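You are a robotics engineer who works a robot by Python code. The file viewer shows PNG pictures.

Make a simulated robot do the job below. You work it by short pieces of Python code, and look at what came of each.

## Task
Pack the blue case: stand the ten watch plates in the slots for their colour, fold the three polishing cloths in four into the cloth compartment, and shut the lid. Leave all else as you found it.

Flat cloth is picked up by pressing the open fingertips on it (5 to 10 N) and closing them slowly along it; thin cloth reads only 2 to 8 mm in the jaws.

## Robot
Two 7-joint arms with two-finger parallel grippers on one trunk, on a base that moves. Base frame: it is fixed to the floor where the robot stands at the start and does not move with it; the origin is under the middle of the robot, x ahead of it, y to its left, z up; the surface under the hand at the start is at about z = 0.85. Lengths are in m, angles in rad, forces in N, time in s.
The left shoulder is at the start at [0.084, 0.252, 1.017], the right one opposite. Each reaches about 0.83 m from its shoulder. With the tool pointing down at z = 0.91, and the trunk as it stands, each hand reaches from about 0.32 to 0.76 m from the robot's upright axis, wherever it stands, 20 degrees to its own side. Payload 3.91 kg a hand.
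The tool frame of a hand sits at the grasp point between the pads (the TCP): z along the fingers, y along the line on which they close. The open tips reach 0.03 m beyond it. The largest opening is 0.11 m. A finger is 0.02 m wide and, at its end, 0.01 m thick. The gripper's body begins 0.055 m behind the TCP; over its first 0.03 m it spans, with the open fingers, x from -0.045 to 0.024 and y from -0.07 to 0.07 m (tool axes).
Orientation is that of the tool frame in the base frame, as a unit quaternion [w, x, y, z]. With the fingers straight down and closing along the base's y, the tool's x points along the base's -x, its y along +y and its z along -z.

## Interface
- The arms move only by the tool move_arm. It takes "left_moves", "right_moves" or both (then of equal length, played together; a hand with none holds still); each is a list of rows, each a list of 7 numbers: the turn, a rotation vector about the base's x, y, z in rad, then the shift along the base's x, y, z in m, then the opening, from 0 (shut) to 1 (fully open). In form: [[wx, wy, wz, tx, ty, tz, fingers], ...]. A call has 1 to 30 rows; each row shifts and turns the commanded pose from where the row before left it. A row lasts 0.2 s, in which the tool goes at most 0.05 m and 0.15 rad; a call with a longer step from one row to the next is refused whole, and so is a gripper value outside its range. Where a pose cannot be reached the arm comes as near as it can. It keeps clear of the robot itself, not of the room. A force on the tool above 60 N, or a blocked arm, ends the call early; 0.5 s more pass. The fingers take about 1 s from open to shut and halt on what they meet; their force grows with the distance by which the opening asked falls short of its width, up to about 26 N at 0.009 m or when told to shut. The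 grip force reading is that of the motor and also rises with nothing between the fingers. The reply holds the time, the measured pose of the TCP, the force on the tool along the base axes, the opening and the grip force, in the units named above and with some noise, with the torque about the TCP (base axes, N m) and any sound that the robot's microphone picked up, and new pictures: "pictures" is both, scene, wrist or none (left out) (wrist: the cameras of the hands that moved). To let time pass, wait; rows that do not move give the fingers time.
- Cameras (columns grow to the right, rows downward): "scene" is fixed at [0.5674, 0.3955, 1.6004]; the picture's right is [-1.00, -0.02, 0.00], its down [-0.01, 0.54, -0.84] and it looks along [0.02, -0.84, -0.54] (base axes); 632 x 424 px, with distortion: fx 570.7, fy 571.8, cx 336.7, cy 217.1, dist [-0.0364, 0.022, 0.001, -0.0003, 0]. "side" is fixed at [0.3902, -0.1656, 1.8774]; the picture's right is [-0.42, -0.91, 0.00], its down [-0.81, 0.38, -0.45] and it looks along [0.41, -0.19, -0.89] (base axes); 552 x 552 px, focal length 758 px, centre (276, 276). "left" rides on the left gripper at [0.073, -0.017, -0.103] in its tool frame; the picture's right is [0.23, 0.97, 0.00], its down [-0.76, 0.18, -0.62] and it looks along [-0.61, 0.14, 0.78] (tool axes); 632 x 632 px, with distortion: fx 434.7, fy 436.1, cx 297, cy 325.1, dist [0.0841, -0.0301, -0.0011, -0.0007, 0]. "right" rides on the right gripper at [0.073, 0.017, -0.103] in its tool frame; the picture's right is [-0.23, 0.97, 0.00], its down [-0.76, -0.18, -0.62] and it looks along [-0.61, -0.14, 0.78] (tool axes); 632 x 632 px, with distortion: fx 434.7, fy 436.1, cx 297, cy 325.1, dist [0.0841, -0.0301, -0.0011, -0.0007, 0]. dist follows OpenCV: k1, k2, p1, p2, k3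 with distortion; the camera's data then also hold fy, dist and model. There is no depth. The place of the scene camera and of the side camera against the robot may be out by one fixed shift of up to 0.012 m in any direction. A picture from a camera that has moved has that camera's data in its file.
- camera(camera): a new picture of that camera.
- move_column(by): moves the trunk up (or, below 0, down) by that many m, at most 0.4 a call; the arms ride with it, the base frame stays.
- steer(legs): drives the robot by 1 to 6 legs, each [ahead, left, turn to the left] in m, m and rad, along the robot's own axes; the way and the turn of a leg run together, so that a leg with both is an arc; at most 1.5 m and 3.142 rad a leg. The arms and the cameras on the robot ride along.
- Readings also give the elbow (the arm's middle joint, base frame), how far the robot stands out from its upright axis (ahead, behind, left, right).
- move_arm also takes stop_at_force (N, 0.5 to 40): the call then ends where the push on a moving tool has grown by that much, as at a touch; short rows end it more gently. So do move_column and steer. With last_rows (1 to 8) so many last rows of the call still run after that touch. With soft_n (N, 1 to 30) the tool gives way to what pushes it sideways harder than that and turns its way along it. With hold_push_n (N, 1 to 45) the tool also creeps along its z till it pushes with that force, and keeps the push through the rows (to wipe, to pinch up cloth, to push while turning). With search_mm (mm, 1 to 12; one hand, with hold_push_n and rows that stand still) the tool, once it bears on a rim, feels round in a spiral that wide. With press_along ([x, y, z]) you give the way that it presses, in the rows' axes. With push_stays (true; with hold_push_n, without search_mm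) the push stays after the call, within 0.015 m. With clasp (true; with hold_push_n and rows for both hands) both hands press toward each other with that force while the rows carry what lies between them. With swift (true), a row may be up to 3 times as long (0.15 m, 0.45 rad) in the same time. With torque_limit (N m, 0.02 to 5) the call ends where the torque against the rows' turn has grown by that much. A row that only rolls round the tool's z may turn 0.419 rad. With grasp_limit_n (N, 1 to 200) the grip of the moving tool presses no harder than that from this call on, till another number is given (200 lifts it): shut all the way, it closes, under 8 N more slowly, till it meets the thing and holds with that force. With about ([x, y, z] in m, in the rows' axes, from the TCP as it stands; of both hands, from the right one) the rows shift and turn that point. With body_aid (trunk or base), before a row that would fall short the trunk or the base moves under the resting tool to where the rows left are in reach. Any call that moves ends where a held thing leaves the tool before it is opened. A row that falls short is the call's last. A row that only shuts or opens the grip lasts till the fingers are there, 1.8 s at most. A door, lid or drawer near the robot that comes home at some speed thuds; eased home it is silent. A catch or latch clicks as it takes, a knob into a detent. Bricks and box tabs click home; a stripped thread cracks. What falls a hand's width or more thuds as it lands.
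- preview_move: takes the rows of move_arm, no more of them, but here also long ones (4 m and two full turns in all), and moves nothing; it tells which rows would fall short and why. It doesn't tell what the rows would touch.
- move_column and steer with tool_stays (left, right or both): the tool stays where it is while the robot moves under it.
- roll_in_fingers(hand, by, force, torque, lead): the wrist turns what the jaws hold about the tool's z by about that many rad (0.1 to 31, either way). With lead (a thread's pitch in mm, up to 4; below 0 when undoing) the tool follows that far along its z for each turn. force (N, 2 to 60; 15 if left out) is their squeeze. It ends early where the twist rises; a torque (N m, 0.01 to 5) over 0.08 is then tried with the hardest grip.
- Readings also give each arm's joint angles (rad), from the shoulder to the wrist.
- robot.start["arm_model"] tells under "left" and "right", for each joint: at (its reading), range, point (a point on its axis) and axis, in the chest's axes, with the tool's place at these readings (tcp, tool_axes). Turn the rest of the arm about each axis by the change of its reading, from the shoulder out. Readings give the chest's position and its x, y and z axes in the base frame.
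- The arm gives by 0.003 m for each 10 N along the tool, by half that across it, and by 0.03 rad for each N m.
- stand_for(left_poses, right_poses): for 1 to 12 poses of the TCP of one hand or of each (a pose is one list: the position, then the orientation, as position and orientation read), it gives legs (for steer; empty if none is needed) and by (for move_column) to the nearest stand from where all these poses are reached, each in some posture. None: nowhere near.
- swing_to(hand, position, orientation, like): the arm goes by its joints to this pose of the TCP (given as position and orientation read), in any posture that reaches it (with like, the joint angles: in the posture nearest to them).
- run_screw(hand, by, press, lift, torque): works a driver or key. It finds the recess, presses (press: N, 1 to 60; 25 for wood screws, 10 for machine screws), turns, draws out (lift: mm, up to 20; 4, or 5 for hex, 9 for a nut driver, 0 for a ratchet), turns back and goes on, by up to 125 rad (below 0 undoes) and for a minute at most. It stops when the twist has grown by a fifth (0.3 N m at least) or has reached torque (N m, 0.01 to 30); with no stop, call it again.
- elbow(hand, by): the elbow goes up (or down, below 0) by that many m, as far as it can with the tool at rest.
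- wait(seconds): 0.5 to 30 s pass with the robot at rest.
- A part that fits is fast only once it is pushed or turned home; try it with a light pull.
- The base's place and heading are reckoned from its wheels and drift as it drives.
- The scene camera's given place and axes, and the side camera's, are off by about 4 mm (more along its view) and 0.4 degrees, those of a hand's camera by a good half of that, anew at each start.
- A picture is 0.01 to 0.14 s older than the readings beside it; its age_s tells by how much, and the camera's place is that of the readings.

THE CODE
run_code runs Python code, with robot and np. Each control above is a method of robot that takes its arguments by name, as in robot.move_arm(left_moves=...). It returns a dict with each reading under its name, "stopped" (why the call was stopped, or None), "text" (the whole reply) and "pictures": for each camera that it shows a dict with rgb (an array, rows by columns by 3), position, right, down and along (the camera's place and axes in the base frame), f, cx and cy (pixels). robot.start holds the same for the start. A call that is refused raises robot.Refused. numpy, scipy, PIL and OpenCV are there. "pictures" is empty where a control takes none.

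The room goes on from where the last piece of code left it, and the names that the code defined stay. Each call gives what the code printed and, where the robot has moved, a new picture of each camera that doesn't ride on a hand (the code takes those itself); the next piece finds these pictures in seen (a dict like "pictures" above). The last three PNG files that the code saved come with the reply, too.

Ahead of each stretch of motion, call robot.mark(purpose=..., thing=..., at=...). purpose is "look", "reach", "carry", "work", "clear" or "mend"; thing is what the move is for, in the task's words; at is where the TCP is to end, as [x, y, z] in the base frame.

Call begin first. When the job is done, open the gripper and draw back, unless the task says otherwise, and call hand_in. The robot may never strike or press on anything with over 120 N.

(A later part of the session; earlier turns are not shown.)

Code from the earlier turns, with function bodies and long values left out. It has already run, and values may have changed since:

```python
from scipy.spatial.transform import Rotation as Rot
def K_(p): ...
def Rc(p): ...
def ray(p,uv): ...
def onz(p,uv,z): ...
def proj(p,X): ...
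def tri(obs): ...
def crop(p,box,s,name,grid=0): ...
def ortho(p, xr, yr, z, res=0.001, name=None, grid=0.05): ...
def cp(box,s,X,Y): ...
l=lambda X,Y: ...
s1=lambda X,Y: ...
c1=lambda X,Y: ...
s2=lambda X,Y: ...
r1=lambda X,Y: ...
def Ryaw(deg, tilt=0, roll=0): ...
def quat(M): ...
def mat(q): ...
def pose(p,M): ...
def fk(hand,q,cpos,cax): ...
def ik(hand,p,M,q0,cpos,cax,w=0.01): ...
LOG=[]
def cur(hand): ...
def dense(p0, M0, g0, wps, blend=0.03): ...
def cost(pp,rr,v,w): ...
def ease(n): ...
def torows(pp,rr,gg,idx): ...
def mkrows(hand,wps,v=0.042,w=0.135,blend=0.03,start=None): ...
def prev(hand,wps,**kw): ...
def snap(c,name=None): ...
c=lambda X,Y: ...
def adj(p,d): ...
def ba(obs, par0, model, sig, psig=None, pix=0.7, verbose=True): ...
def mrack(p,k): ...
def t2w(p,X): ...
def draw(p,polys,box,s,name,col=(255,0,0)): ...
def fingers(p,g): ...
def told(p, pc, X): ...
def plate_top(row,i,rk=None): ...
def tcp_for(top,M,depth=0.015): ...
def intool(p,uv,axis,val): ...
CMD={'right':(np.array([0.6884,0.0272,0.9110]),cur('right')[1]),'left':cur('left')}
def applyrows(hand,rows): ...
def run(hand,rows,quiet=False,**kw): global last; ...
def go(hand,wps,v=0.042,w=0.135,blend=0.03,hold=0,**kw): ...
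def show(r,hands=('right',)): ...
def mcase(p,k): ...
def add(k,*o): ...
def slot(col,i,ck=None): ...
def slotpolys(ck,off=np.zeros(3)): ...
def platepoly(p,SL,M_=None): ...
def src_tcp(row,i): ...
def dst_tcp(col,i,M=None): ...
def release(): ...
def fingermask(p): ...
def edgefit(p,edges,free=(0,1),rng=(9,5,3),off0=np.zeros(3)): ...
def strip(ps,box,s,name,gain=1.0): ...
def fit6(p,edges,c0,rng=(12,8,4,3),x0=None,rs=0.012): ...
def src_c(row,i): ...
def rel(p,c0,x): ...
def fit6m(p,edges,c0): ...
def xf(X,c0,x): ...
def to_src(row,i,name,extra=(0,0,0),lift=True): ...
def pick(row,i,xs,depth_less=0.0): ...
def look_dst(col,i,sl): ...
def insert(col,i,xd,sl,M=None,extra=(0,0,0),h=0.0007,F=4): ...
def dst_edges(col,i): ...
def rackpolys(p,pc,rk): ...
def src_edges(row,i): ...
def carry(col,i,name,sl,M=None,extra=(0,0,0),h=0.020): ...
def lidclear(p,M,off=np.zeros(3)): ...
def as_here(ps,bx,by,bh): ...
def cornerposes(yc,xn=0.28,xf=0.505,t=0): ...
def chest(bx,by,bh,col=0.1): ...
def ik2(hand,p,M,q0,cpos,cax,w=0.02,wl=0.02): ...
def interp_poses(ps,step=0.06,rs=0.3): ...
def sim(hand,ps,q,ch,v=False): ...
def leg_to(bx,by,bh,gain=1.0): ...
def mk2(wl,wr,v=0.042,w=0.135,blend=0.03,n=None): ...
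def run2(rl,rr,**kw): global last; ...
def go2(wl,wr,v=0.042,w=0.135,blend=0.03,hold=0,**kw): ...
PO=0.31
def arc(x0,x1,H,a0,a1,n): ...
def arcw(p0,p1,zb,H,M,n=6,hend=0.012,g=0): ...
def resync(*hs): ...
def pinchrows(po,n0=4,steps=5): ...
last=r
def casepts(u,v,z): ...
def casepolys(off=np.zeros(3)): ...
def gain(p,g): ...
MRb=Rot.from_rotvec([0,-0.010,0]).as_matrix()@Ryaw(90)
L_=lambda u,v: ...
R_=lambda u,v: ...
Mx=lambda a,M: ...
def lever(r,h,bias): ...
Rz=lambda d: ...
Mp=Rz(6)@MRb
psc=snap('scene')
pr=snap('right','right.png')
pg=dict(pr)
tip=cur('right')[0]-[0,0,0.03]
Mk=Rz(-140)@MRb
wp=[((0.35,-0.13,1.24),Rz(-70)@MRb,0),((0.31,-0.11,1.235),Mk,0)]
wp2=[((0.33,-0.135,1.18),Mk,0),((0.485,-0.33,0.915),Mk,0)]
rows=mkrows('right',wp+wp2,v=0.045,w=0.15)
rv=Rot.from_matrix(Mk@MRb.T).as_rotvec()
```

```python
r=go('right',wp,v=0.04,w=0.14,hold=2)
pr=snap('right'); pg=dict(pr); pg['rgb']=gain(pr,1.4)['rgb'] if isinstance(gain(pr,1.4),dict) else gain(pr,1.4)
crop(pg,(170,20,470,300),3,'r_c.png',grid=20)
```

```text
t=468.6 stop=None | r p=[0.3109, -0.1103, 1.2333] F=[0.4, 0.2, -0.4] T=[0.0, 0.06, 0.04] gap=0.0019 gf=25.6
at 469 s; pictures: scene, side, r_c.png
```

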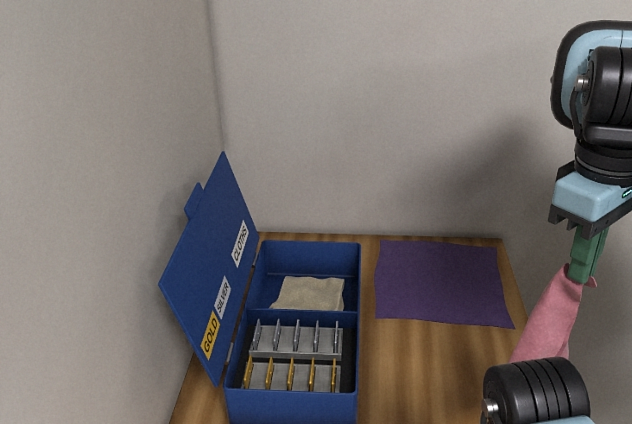

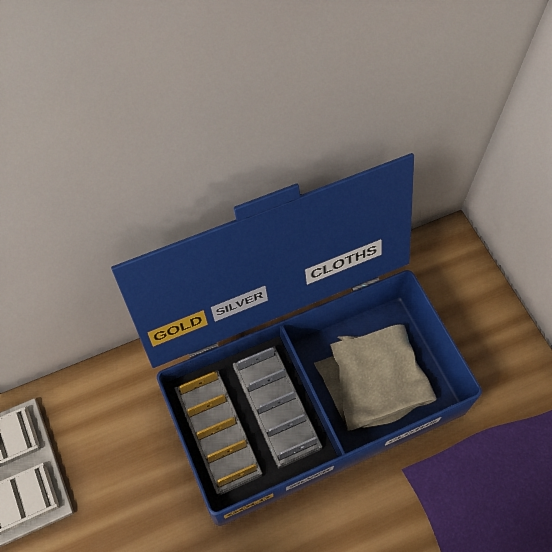

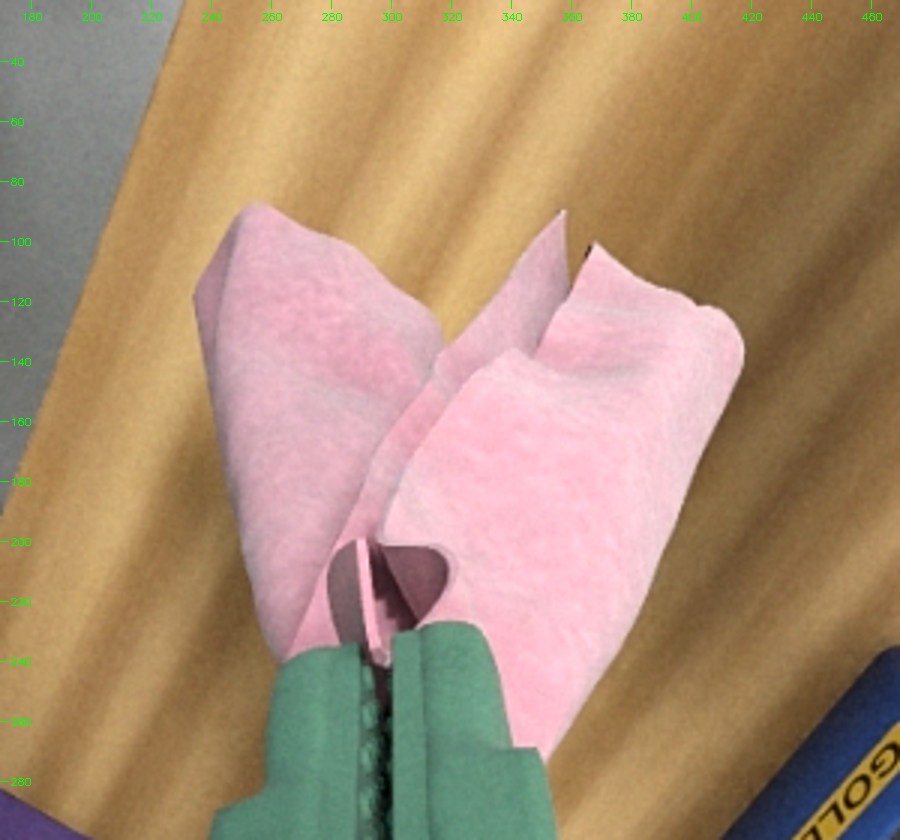

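```python
r=go('right',wp2,v=0.028,hold=2)
psc=snap('scene'); crop(psc,(340,240,632,424),3,'sc.png')
pr=snap('right','right.png'); pl=snap('left','left.png')
```

```text
t=473.7 stop=None | r p=[0.486, -0.3304, 0.9144] F=[0.2, 0.1, 0.0] T=[0.01, 0.04, 0.04] gap=0.0019 gf=26.1
at 474 s; pictures: scene, side, sc.png, right.png, left.png
```

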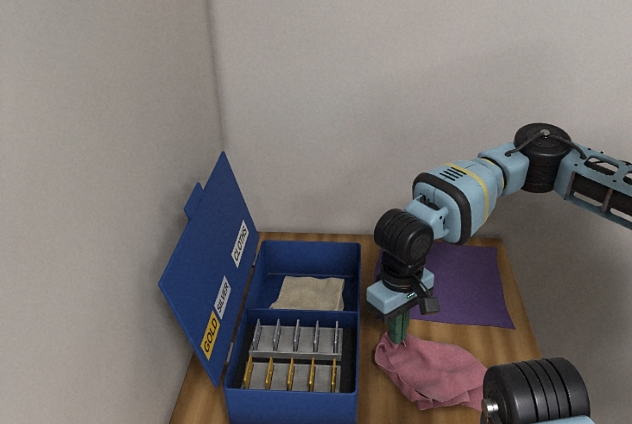

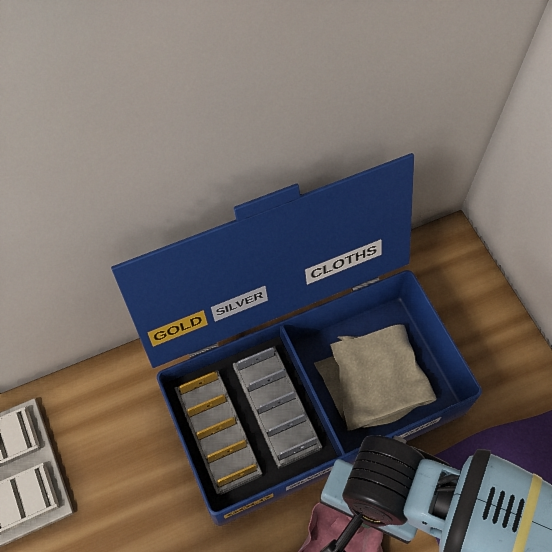

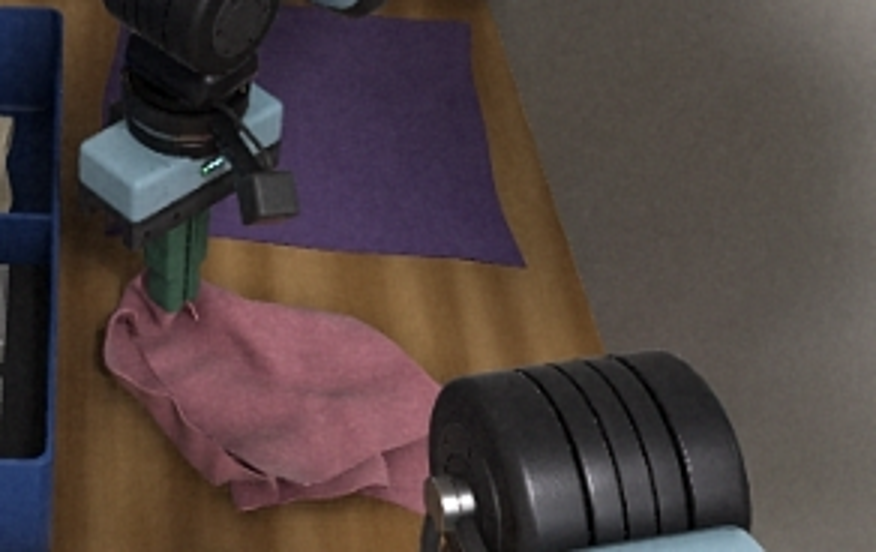

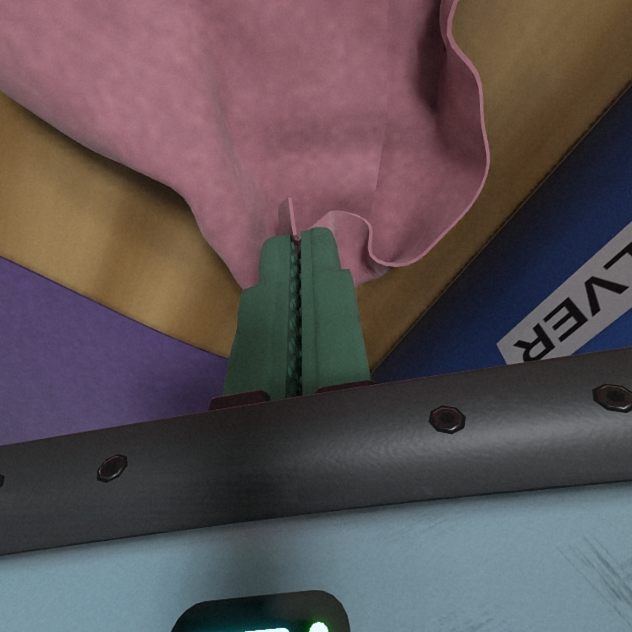

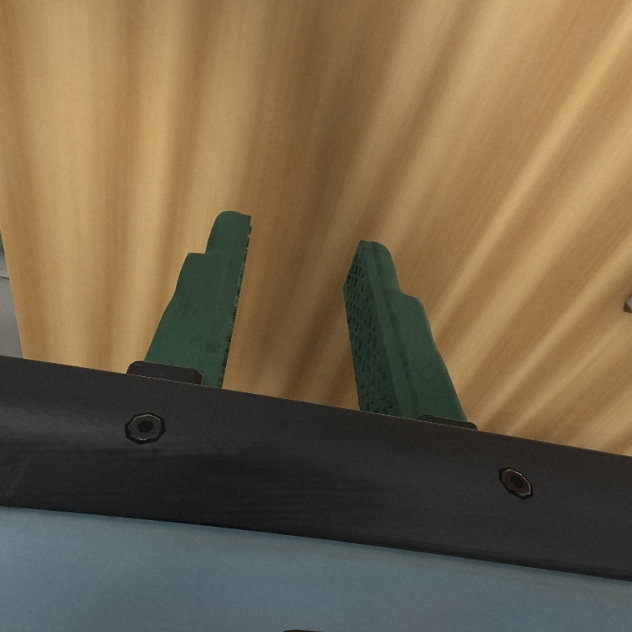

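```python
ims=[snap('scene')['rgb'].astype(float) for _ in range(6)]
pa=dict(psc); pa['rgb']=np.clip(np.mean(ims,0)*1.4,0,255).astype('u1')
crop(pa,(365,320,495,424),8,'sc.png',grid=10)
a=ortho(pa,(0.30,0.56),(-0.40,-0.12),0.858,res=0.0004,name='o_s.png',grid=0.02)
pside=snap('side'); crop(pside,(280,480,400,552),6,'sd.png')
```

```text
at 474 s; pictures: sc.png, o_s.png, sd.png
```

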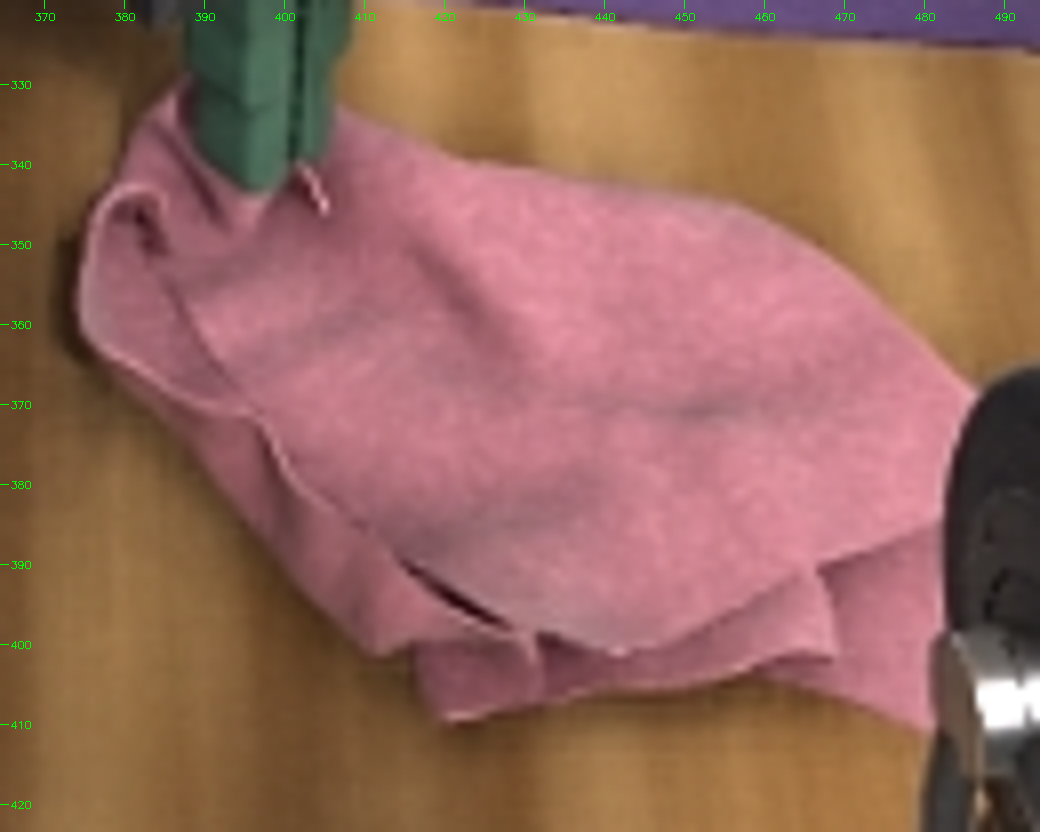

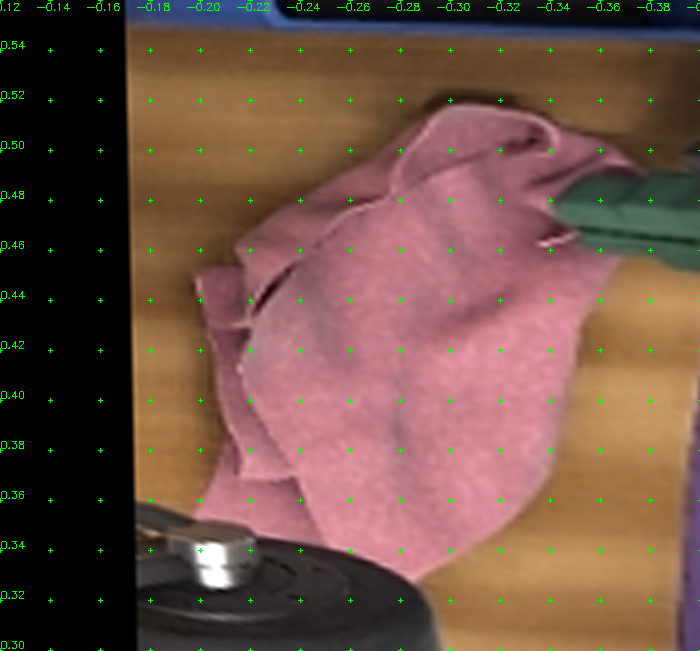

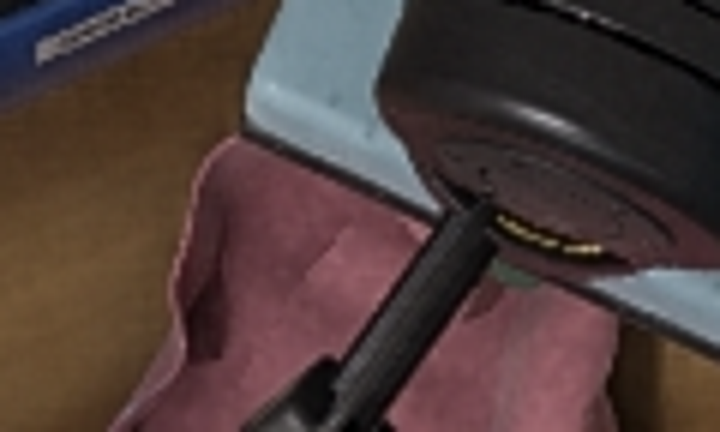

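```python
Mk2=Rz(-70)@MRb
ML2=Ryaw(-50,-6)
wl=[((0.405,-0.10,0.99),Ryaw(-65,-4),PO),((0.405,-0.205,0.955),ML2,PO)]
wr=[((0.495,-0.365,0.925),Mk2,0)]
rl,rr=mk2(wl,wr,v=0.035)
print(len(rl),robot.preview_move(left_moves=rl+[[0,0,0,0.02,-0.035,-0.07,PO]],right_moves=rr+[[0,0,0,0,0,0,0]])['text'])
```

```text
11 left hand would fall short: row 12 (row 12: the arm would meet the robot's body; short by 0.01 m and 0.0 rad; no clear posture reaches the last pose from here; it does with the base 0.1 m ahead and 0.0 to the left; it does with the tool turned by [-0.175, 0.192, -0.035] rad about the base axes; with body_aid the robot looks for a place from which the rows are in reach)
at 474 s; pictures: scene, side
```

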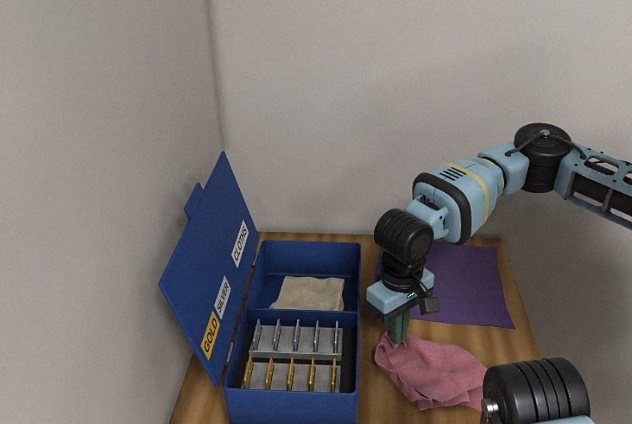

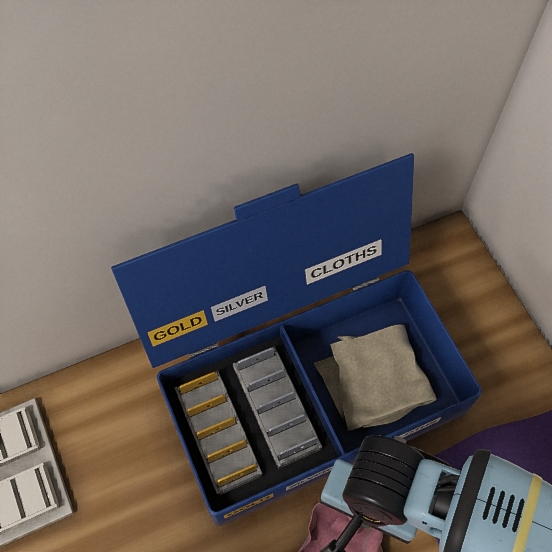

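```python
ML2=Ryaw(-55,-9)
wl=[((0.405,-0.10,0.99),Ryaw(-68,-5),PO),((0.408,-0.20,0.955),ML2,PO)]
robot.mark(purpose='mend',thing='pink polishing cloth',at=[0.42,-0.225,0.885])
r=go2(wl,wr,v=0.035,hold=1)
pl=snap('left','left.png')
a=ortho(pl,(0.28,0.54),(-0.36,-0.10),0.858,res=0.0003,name='o_l.png',grid=0.02)
pr=snap('right','right.png')
```

```text
t=476.4 stop=None | l p=[0.4087, -0.1989, 0.953] F=[0.0, 0.7, 0.2] T=[-0.11, -0.01, 0.01] gap=0.0342 gf=0.1 | r p=[0.4966, -0.3652, 0.9241] F=[0.3, 0.6, -0.2] T=[-0.06, 0.06, -0.02] gap=0.0019 gf=26.3
at 476 s; pictures: scene, side, left.png, o_l.png, right.png
```

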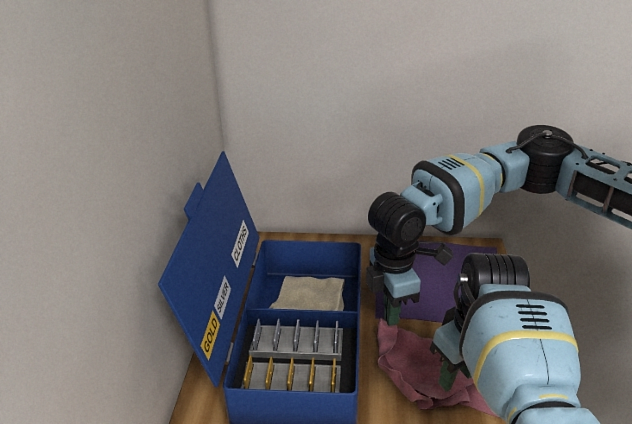

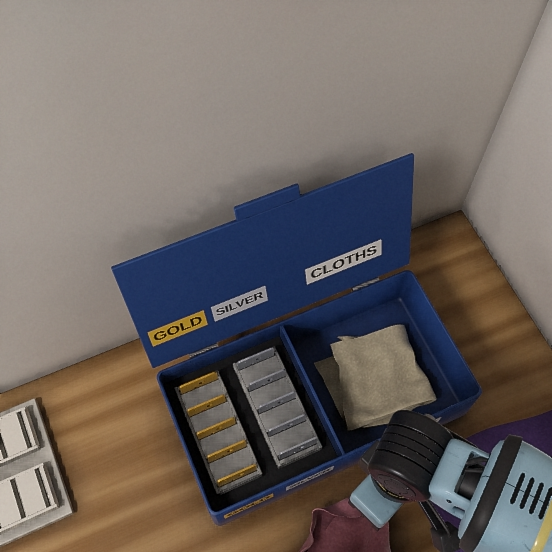

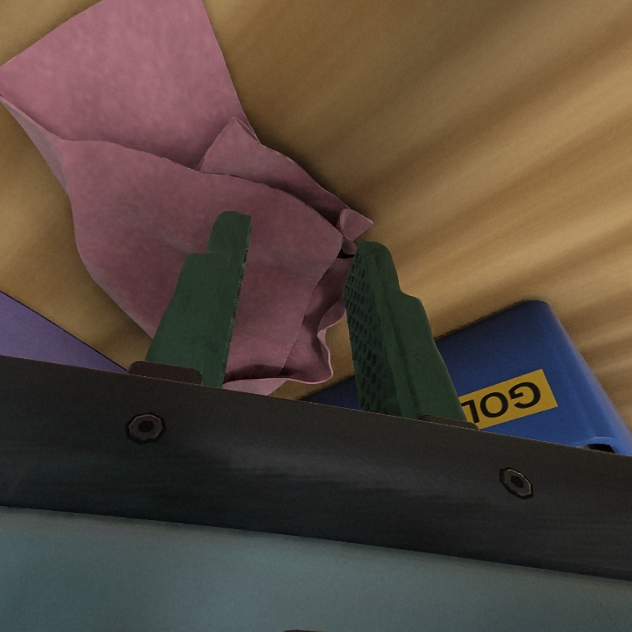

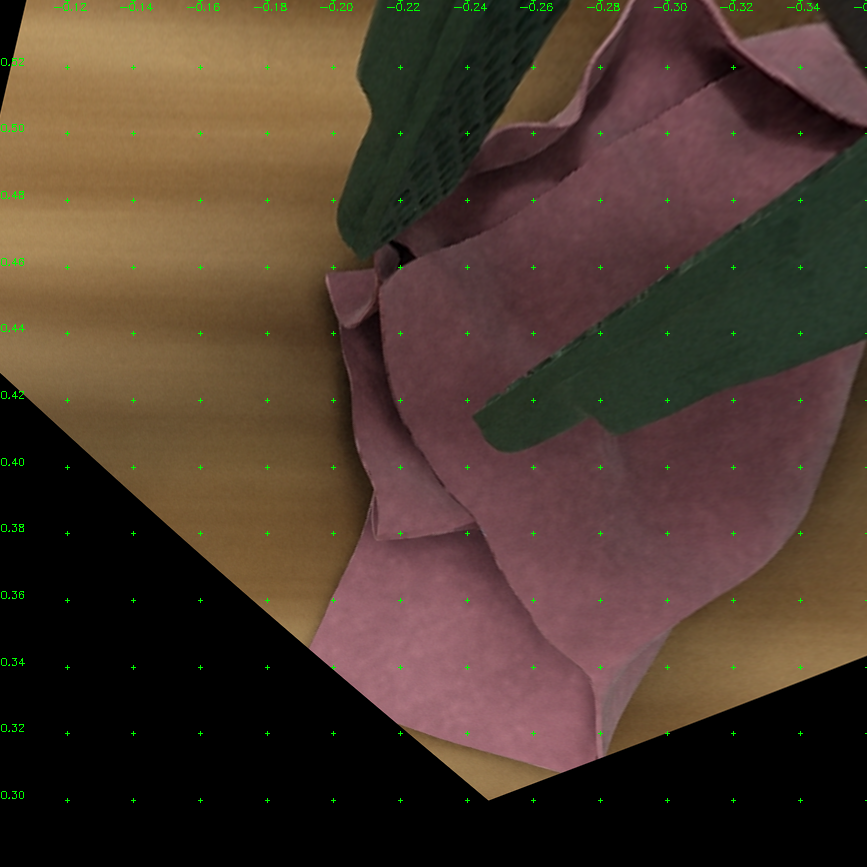

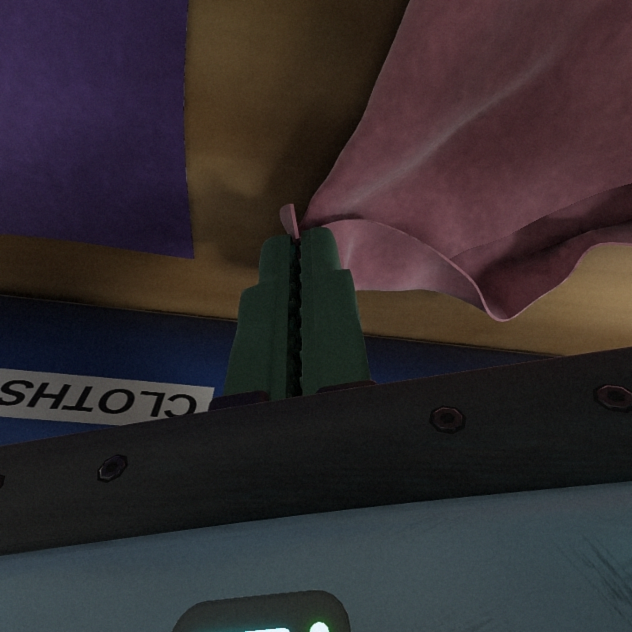

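```python
def avg(c,n=5,g=1.0):
    ps=[snap(c) for _ in range(n)]; p=dict(ps[0]); p['rgb']=np.clip(np.mean([q['rgb'].astype(float) for q in ps],0)*g,0,255).astype('u1'); return p
pl=avg('left',5,1.7); crop(pl,(190,100,400,400),4,'l_c.png',grid=20)
psc=avg('scene',6,1.4); crop(psc,(365,310,495,424),7,'sc.png',grid=10)
```

```text
at 476 s; pictures: l_c.png, sc.png
```

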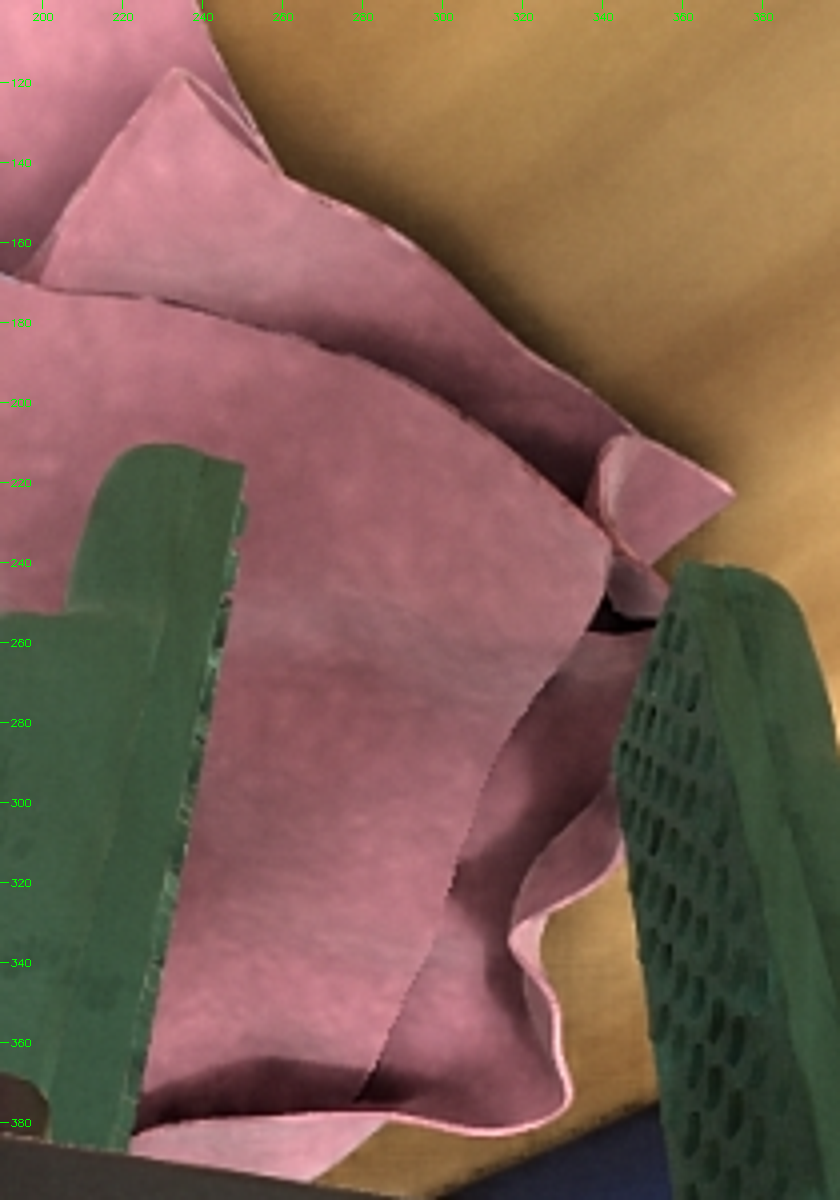

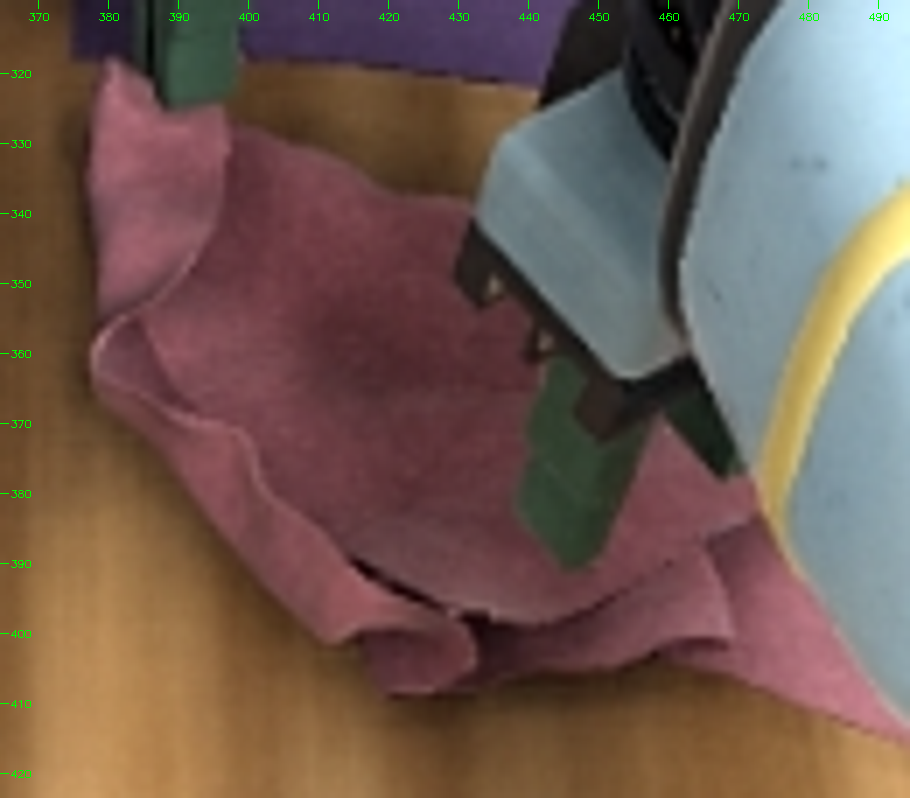

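```python
print(tri([(pl,(341,237)),(psc,(430,397))]))
print(tri([(pl,(234,117)),(psc,(468,401))]))
print(tri([(pl,(373,222)),(psc,(420,409))]))
for zz in (0.858,0.865,0.872): print(zz,onz(pl,[(341,237),(340,247),(312,290),(282,370),(300,200),(260,180)],zz).round(4)[:,:2].tolist())
for t in (-9,-12,-15):
    for yw in (-55,-65):
        print(t,yw,end=' '); prev('left',[((0.44,-0.235,0.90),Ryaw(yw,t),PO),((0.44,-0.235,0.88),Ryaw(yw,t),PO)])
```

```text
(array([ 0.4365, -0.2017,  0.886 ]), [array([ 1.1, -3.3]), array([-0.4, -0.9])])
(array([ 0.375 , -0.206 ,  0.8721]), [array([ 0.1, -3.5]), array([-0.5, -0.6])])
(array([ 0.4512, -0.1936,  0.8666]), [array([ 0.7, -2.3]), array([-0.4, -0.7])])
0.858 [[0.4541, -0.2149], [0.4587, -0.2191], [0.4725, -0.2502], [0.5176, -0.3165], [0.4245, -0.217], [0.4049, -0.2243]]
0.865 [[0.4499, -0.212], [0.4544, -0.216], [0.4677, -0.2459], [0.5111, -0.3098], [0.4215, -0.2139], [0.4026, -0.221]]
0.872 [[0.4458, -0.209], [0.4501, -0.2129], [0.4629, -0.2416], [0.5046, -0.303], [0.4185, -0.2109], [0.4003, -0.2178]]
-9 -55 4 every row is in reach
-9 -65 4 every row is in reach
-12 -55 4 every row is in reach
-12 -65 4 every row is in reach
-15 -55 4 every row is in reach
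-15 -65 4 every row is in reach
at 476 s; pictures: scene, side
```

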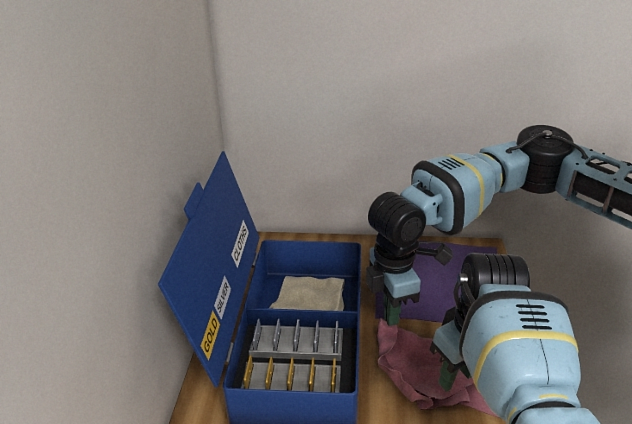

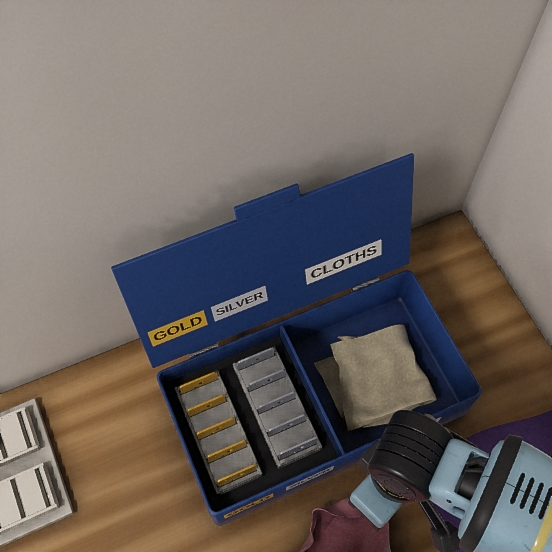

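```python
ML3=Ryaw(-65,-9)
r=go('left',[((0.430,-0.232,0.92),ML3,PO),((0.433,-0.236,0.900),ML3,PO)],v=0.022,hold=1)
pl=avg('left',3,1.7); crop(pl,(150,80,450,400),3,'l_c.png',grid=20)
a=ortho(pl,(0.37,0.51),(-0.31,-0.17),0.868,res=0.0002,name='o_l.png',grid=0.02)
```

```text
t=477.8 stop=None | l p=[0.4336, -0.2355, 0.8982] F=[0.1, 0.6, 0.4] T=[-0.09, 0.01, 0.01] gap=0.0342 gf=0.0
at 478 s; pictures: scene, side, l_c.png, o_l.png
```

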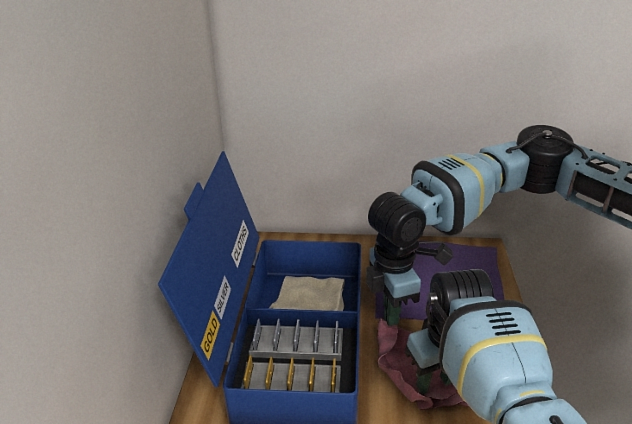

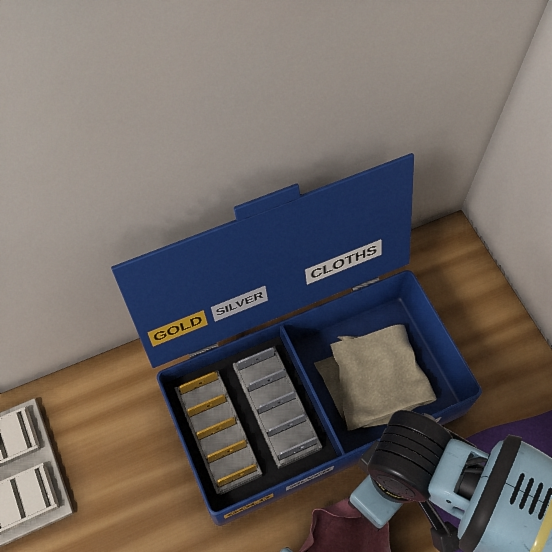

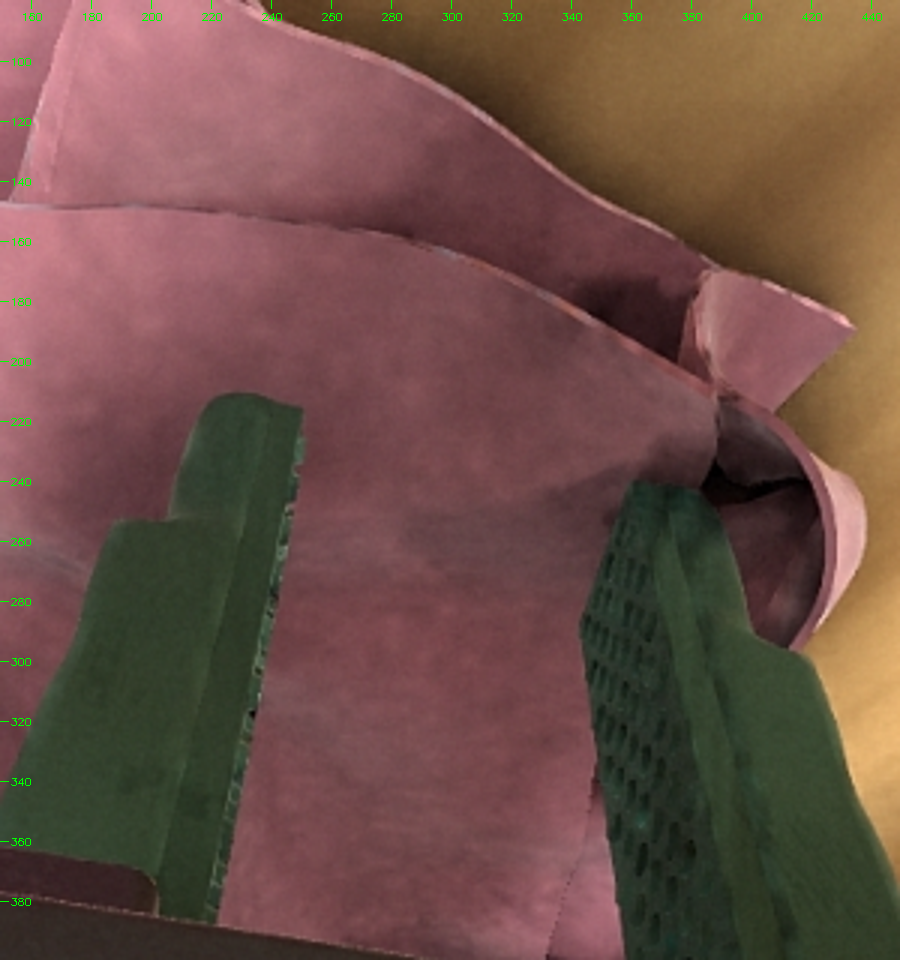

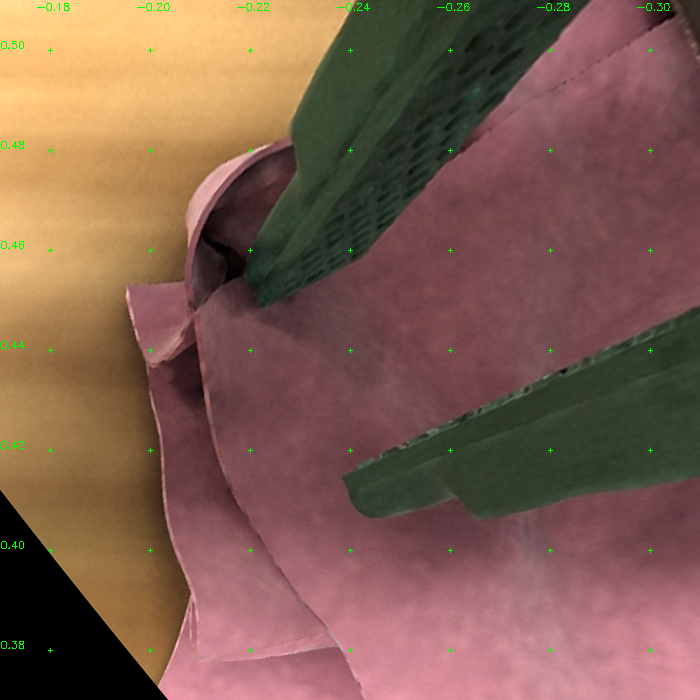

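```python
r=go('left',[((0.430,-0.237,0.890),ML3,PO)],v=0.012)
r=run('left',[[0,0,0,0,0,0,PO]]*5,hold_push_n=6)
F=np.array(r['left_contact_force'])-[0.1,0.6,0.3]; T=np.array(r['left_wrist_torque'])-[-0.09,0.01,0.01]
Mt=cur('left')[1]; Ft=Mt.T@F; Tt=Mt.T@T; print(Ft,Tt,'y lever',(Tt[0]+0.03*Ft[1])/Ft[2])
pl=avg('left',3,1.7); crop(pl,(150,80,450,400),3,'l_c.png',grid=20)
```

```text
t=478.4 stop=None | l p=[0.431, -0.2369, 0.8886] F=[-0.1, 0.6, 0.7] T=[-0.07, -0.01, 0.02] gap=0.0342 gf=0.1
resync [-0.0011  0.0003  0.0069]
t=479.6 stop=None | l p=[0.4311, -0.2373, 0.8831] F=[0.0, 1.8, 6.1] T=[-0.05, 0.09, 0.0] gap=0.0342 gf=0.0
[ 0.2276  0.3791 -5.9072] [0.0563 0.0702 0.0009] y lever -0.011464472305051977
at 480 s; pictures: scene, side, l_c.png
```

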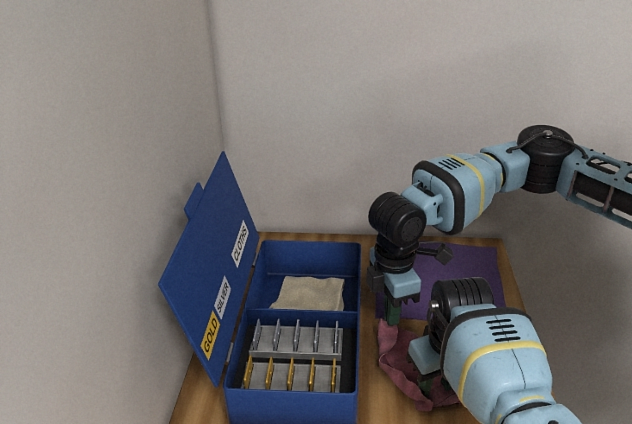

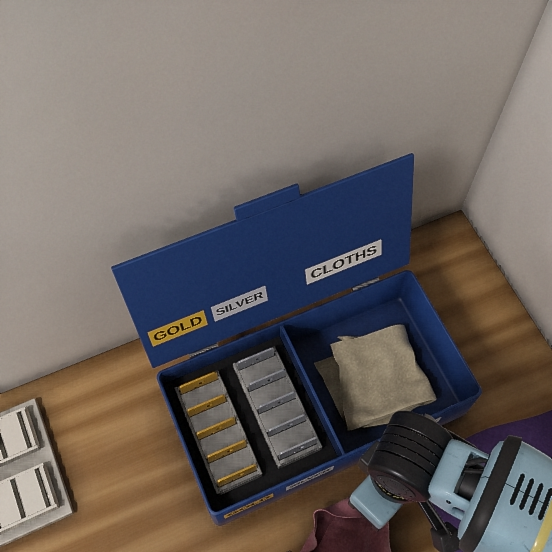

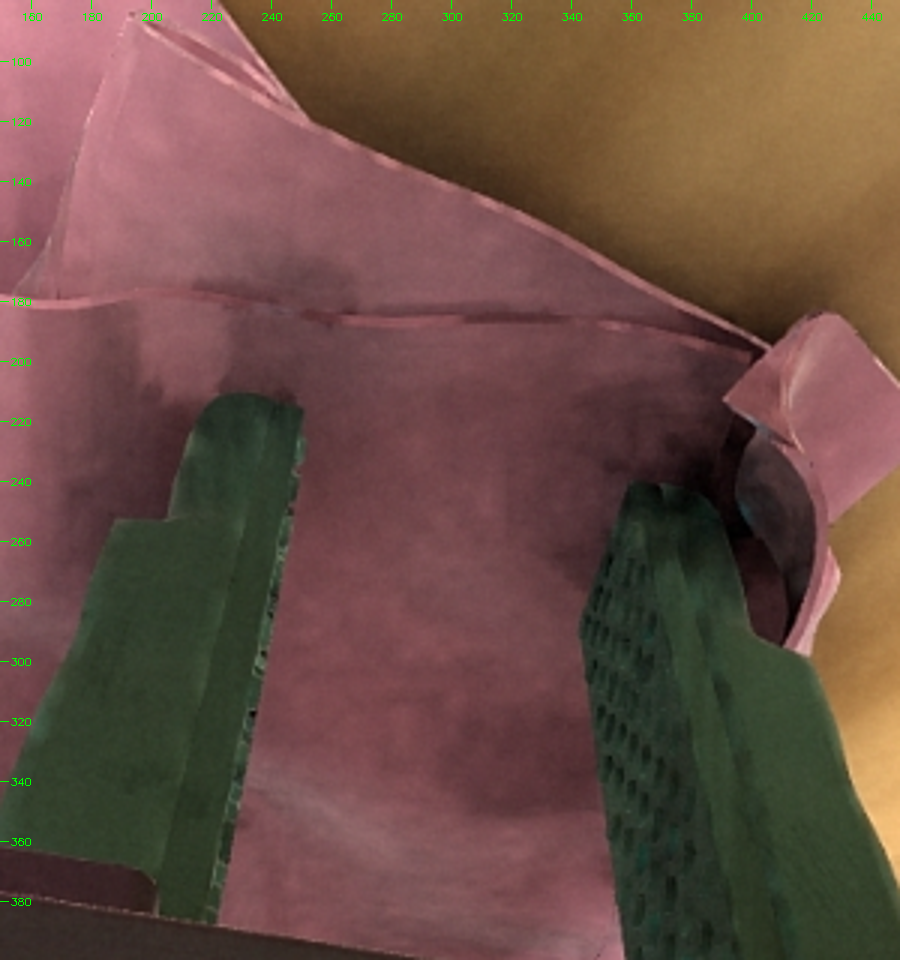

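```python
r=run('left',[[0,0,0,0,0,0,0.22],[0,0,0,0,0,0,0.13],[0,0,0,0,0,0,0.0]],hold_push_n=6)
CMD['left']=(cur('left')[0]-[0,0,0.002],CMD['left'][1])
r=run('left',[[0,0,0,0,0,0.002,0]]*3+[[0,0,0,0,0,0.004,0]]*2+[[0,0,0,0,0,0,0]])
pl=avg('left',3,1.7); crop(pl,(150,80,450,400),3,'l_c.png',grid=20)
```

```text
resync [0.0003 0.0008 0.0003]
t=485.7 stop=None | l p=[0.4308, -0.2381, 0.8828] F=[-1.1, 1.5, 7.6] T=[-0.05, 0.1, 0.0] gap=0.0045 gf=4.8
t=487.1 stop=None | l p=[0.4313, -0.2379, 0.8944] F=[0.4, 0.7, 0.3] T=[-0.11, 0.03, 0.0] gap=0.0042 gf=3.8
at 487 s; pictures: scene, side, l_c.png
```

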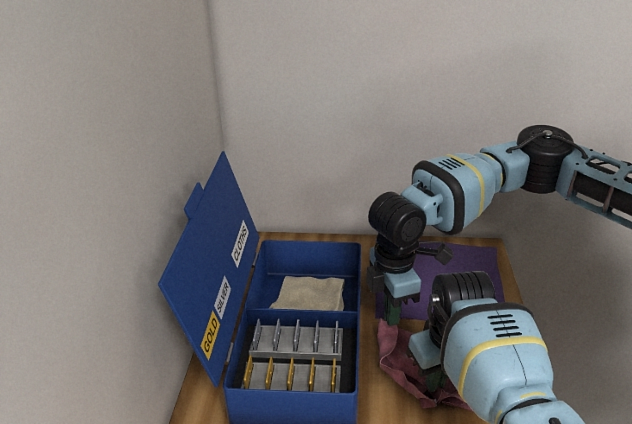

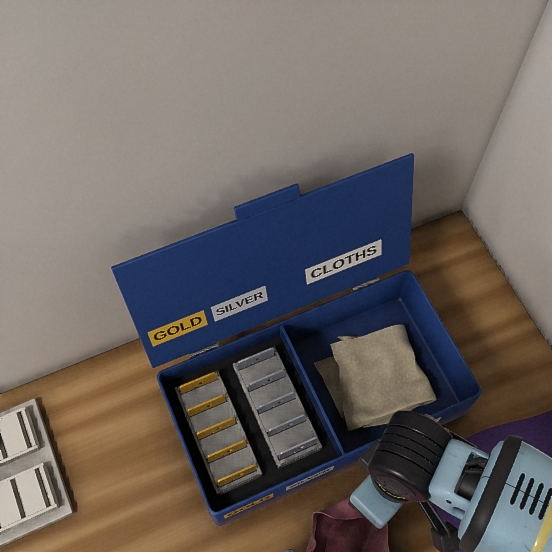

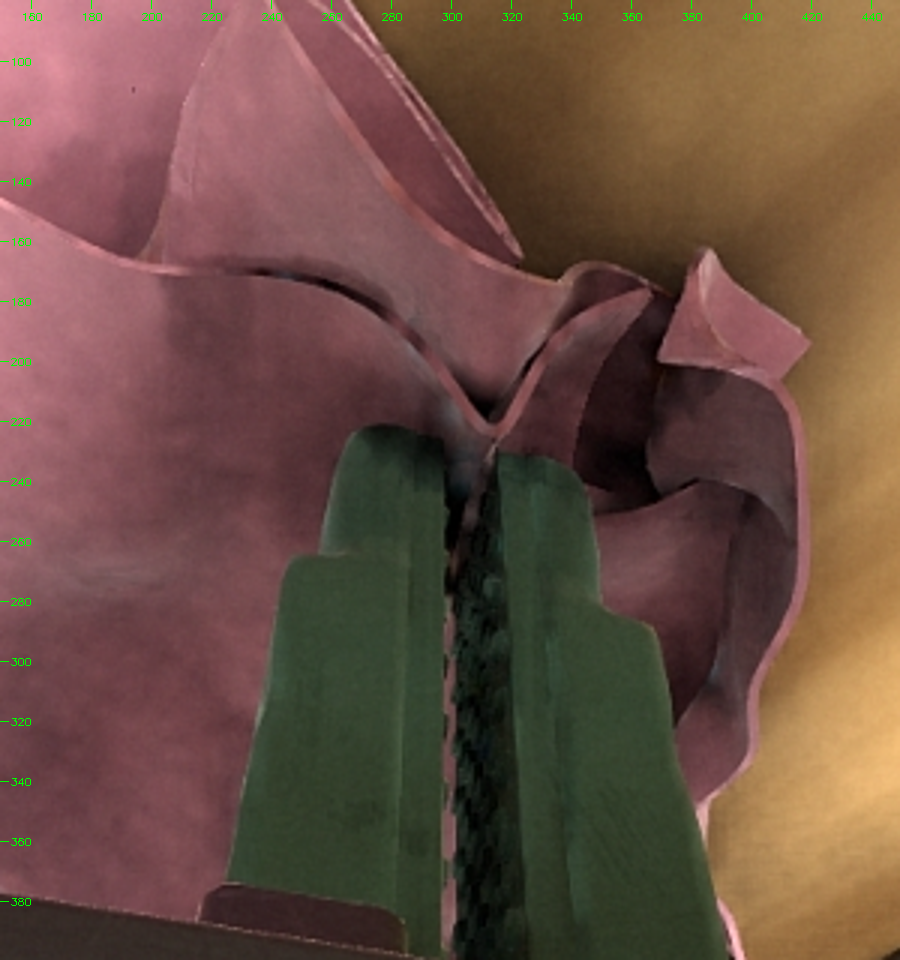

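```python
print(last['text'])
pv=None
for q in LOG:
    if 'left_finger_gap' in q and q['left_finger_gap']<0.015:
        s=(round(q['left_finger_gap'],3),round(q['left_grip_force']))
        if s!=pv: print(round(q['time'],1),np.round(q['left_position'],3),q['left_finger_gap'],q['left_grip_force'])
        pv=s
print('right')
pv=None
for q in LOG:
    if 'right_finger_gap' in q and q['right_finger_gap']<0.015 and q['time']>130:
        s=(round(q['right_finger_gap'],3),round(q['right_grip_force']/3))
        if s!=pv: print(round(q['time'],1),np.round(q['right_position'],3),q['right_finger_gap'],q['right_grip_force'])
        pv=s
```

```text
time: 487.1
left_position: [0.4313, -0.2379, 0.8944]
left_orientation: [0.065, 0.537, 0.84, -0.044]
left_contact_force: [0.4, 0.7, 0.3]
left_wrist_torque: [-0.11, 0.03, 0.0]
left_finger_gap: 0.0042
left_grip_force: 3.8
left_joint angles: [1.991, -0.239, -1.559, 1.079, 1.452, -1.407, 0.243]
left_elbow: [0.331, 0.0849, 1.0869]
right_position: [0.4963, -0.3652, 0.9244]
right_orientation: [-0.003, -0.176, 0.984, -0.002]
right_contact_force: [0.2, 0.4, -0.2]
right_wrist_torque: [-0.04, 0.04, -0.02]
right_finger_gap: 0.0019
right_grip_force: 26.1
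right_joint angles: [2.218, 0.791, -1.789, 1.503, 1.679, -1.473, 0.284]
right_elbow: [0.233, -0.5219, 1.1431]
left joints allow a turn about the tool's z of: [3.142, -2.793]
trunk travel left (down, up): [-0.377, 0.137]
robot x, y, heading: [-0.0611, -0.0369, -0.058]
stands out: [0.63, 0.3, 0.32, 0.54]
chest position: [-0.0097, -0.0391, 1.1225]
chest axes: [[0.8749, -0.0508, -0.4817], [0.0579, 0.9983, 0.0], [0.4809, -0.0279, 0.8763]]
137.0 [0.29  0.161 0.881] 0.0029 5.9
139.1 [0.39  0.16  0.949] 0.0026 5.1
217.1 [ 0.29  -0.126  0.881] 0.0026 16.3
241.3 [ 0.435 -0.144  0.882] 0.0083 3.0
242.3 [ 0.436 -0.144  0.882] 0.0026 17.8
244.2 [ 0.464 -0.143  0.96 ] 0.0022 17.8
258.7 [ 0.474 -0.146  0.881] 0.0022 26.2
293.5 [ 0.368 -0.164  0.881] 0.0035 3.4
294.5 [ 0.369 -0.164  0.881] 0.0022 26.1
369.9 [ 0.409 -0.234  0.882] 0.0042 26.2
390.8 [ 0.401 -0.144  0.881] 0.0026 26.1
412.5 [ 0.365 -0.128  0.881] 0.0022 26.1
485.7 [ 0.431 -0.238  0.883] 0.0045 4.8
487.1 [ 0.431 -0.238  0.894] 0.0042 3.8
right
137.0 [ 0.286 -0.056  0.886] 0.0026 21.8
160.5 [ 0.446 -0.064  0.889] 0.0026 7.4
173.1 [ 0.443 -0.058  0.889] 0.0038 4.6
174.7 [ 0.448 -0.001  0.945] 0.0035 3.0
187.3 [0.453 0.047 0.89 ] 0.0038 25.6
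217.1 [ 0.278 -0.342  0.886] 0.0051 1.6
219.6 [ 0.384 -0.346  0.968] 0.0026 25.9
241.3 [ 0.42  -0.35   0.888] 0.0077 3.0
242.3 [ 0.419 -0.35   0.889] 0.0022 19.7
250.7 [ 0.405 -0.347  0.901] 0.0022 19.2
258.7 [ 0.448 -0.348  0.889] 0.0035 26.3
267.7 [ 0.442 -0.349  0.89 ] 0.0026 26.5
268.8 [ 0.446 -0.35   0.915] 0.0022 25.9
271.1 [ 0.461 -0.352  1.061] 0.0022 25.5
273.7 [ 0.352 -0.36   0.964] 0.0022 26.1
279.5 [ 0.292 -0.365  0.901] 0.0026 26.3
283.2 [ 0.355 -0.376  0.892] 0.0086 0.1
293.5 [ 0.34  -0.375  0.886] 0.0035 3.0
294.5 [ 0.34  -0.375  0.887] 0.0026 25.7
315.2 [ 0.422 -0.349  0.889] 0.0048 4.7
316.3 [ 0.421 -0.35   0.889] 0.0026 26.2
329.2 [ 0.42  -0.254  0.889] 0.0102 26.4
329.8 [ 0.42  -0.254  0.89 ] 0.0099 25.0
343.4 [ 0.39  -0.172  0.91 ] 0.0035 16.1
370.6 [ 0.43  -0.429  0.933] 0.0035 16.5
371.9 [ 0.424 -0.415  0.949] 0.0035 16.1
390.8 [ 0.411 -0.344  0.888] 0.0058 3.2
391.7 [ 0.411 -0.344  0.888] 0.0026 25.6
412.5 [ 0.365 -0.342  0.887] 0.0058 3.3
414.1 [ 0.364 -0.343  0.887] 0.0022 26.0
430.7 [ 0.403 -0.236  0.887] 0.0083 26.1
435.0 [ 0.402 -0.234  1.018] 0.008 25.4
437.8 [ 0.43  -0.27   1.028] 0.0083 26.2
444.9 [ 0.42  -0.195  0.903] 0.008 25.3
456.4 [ 0.474 -0.263  0.888] 0.0022 25.6
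at 487 s; pictures: none, as the robot has not moved
```

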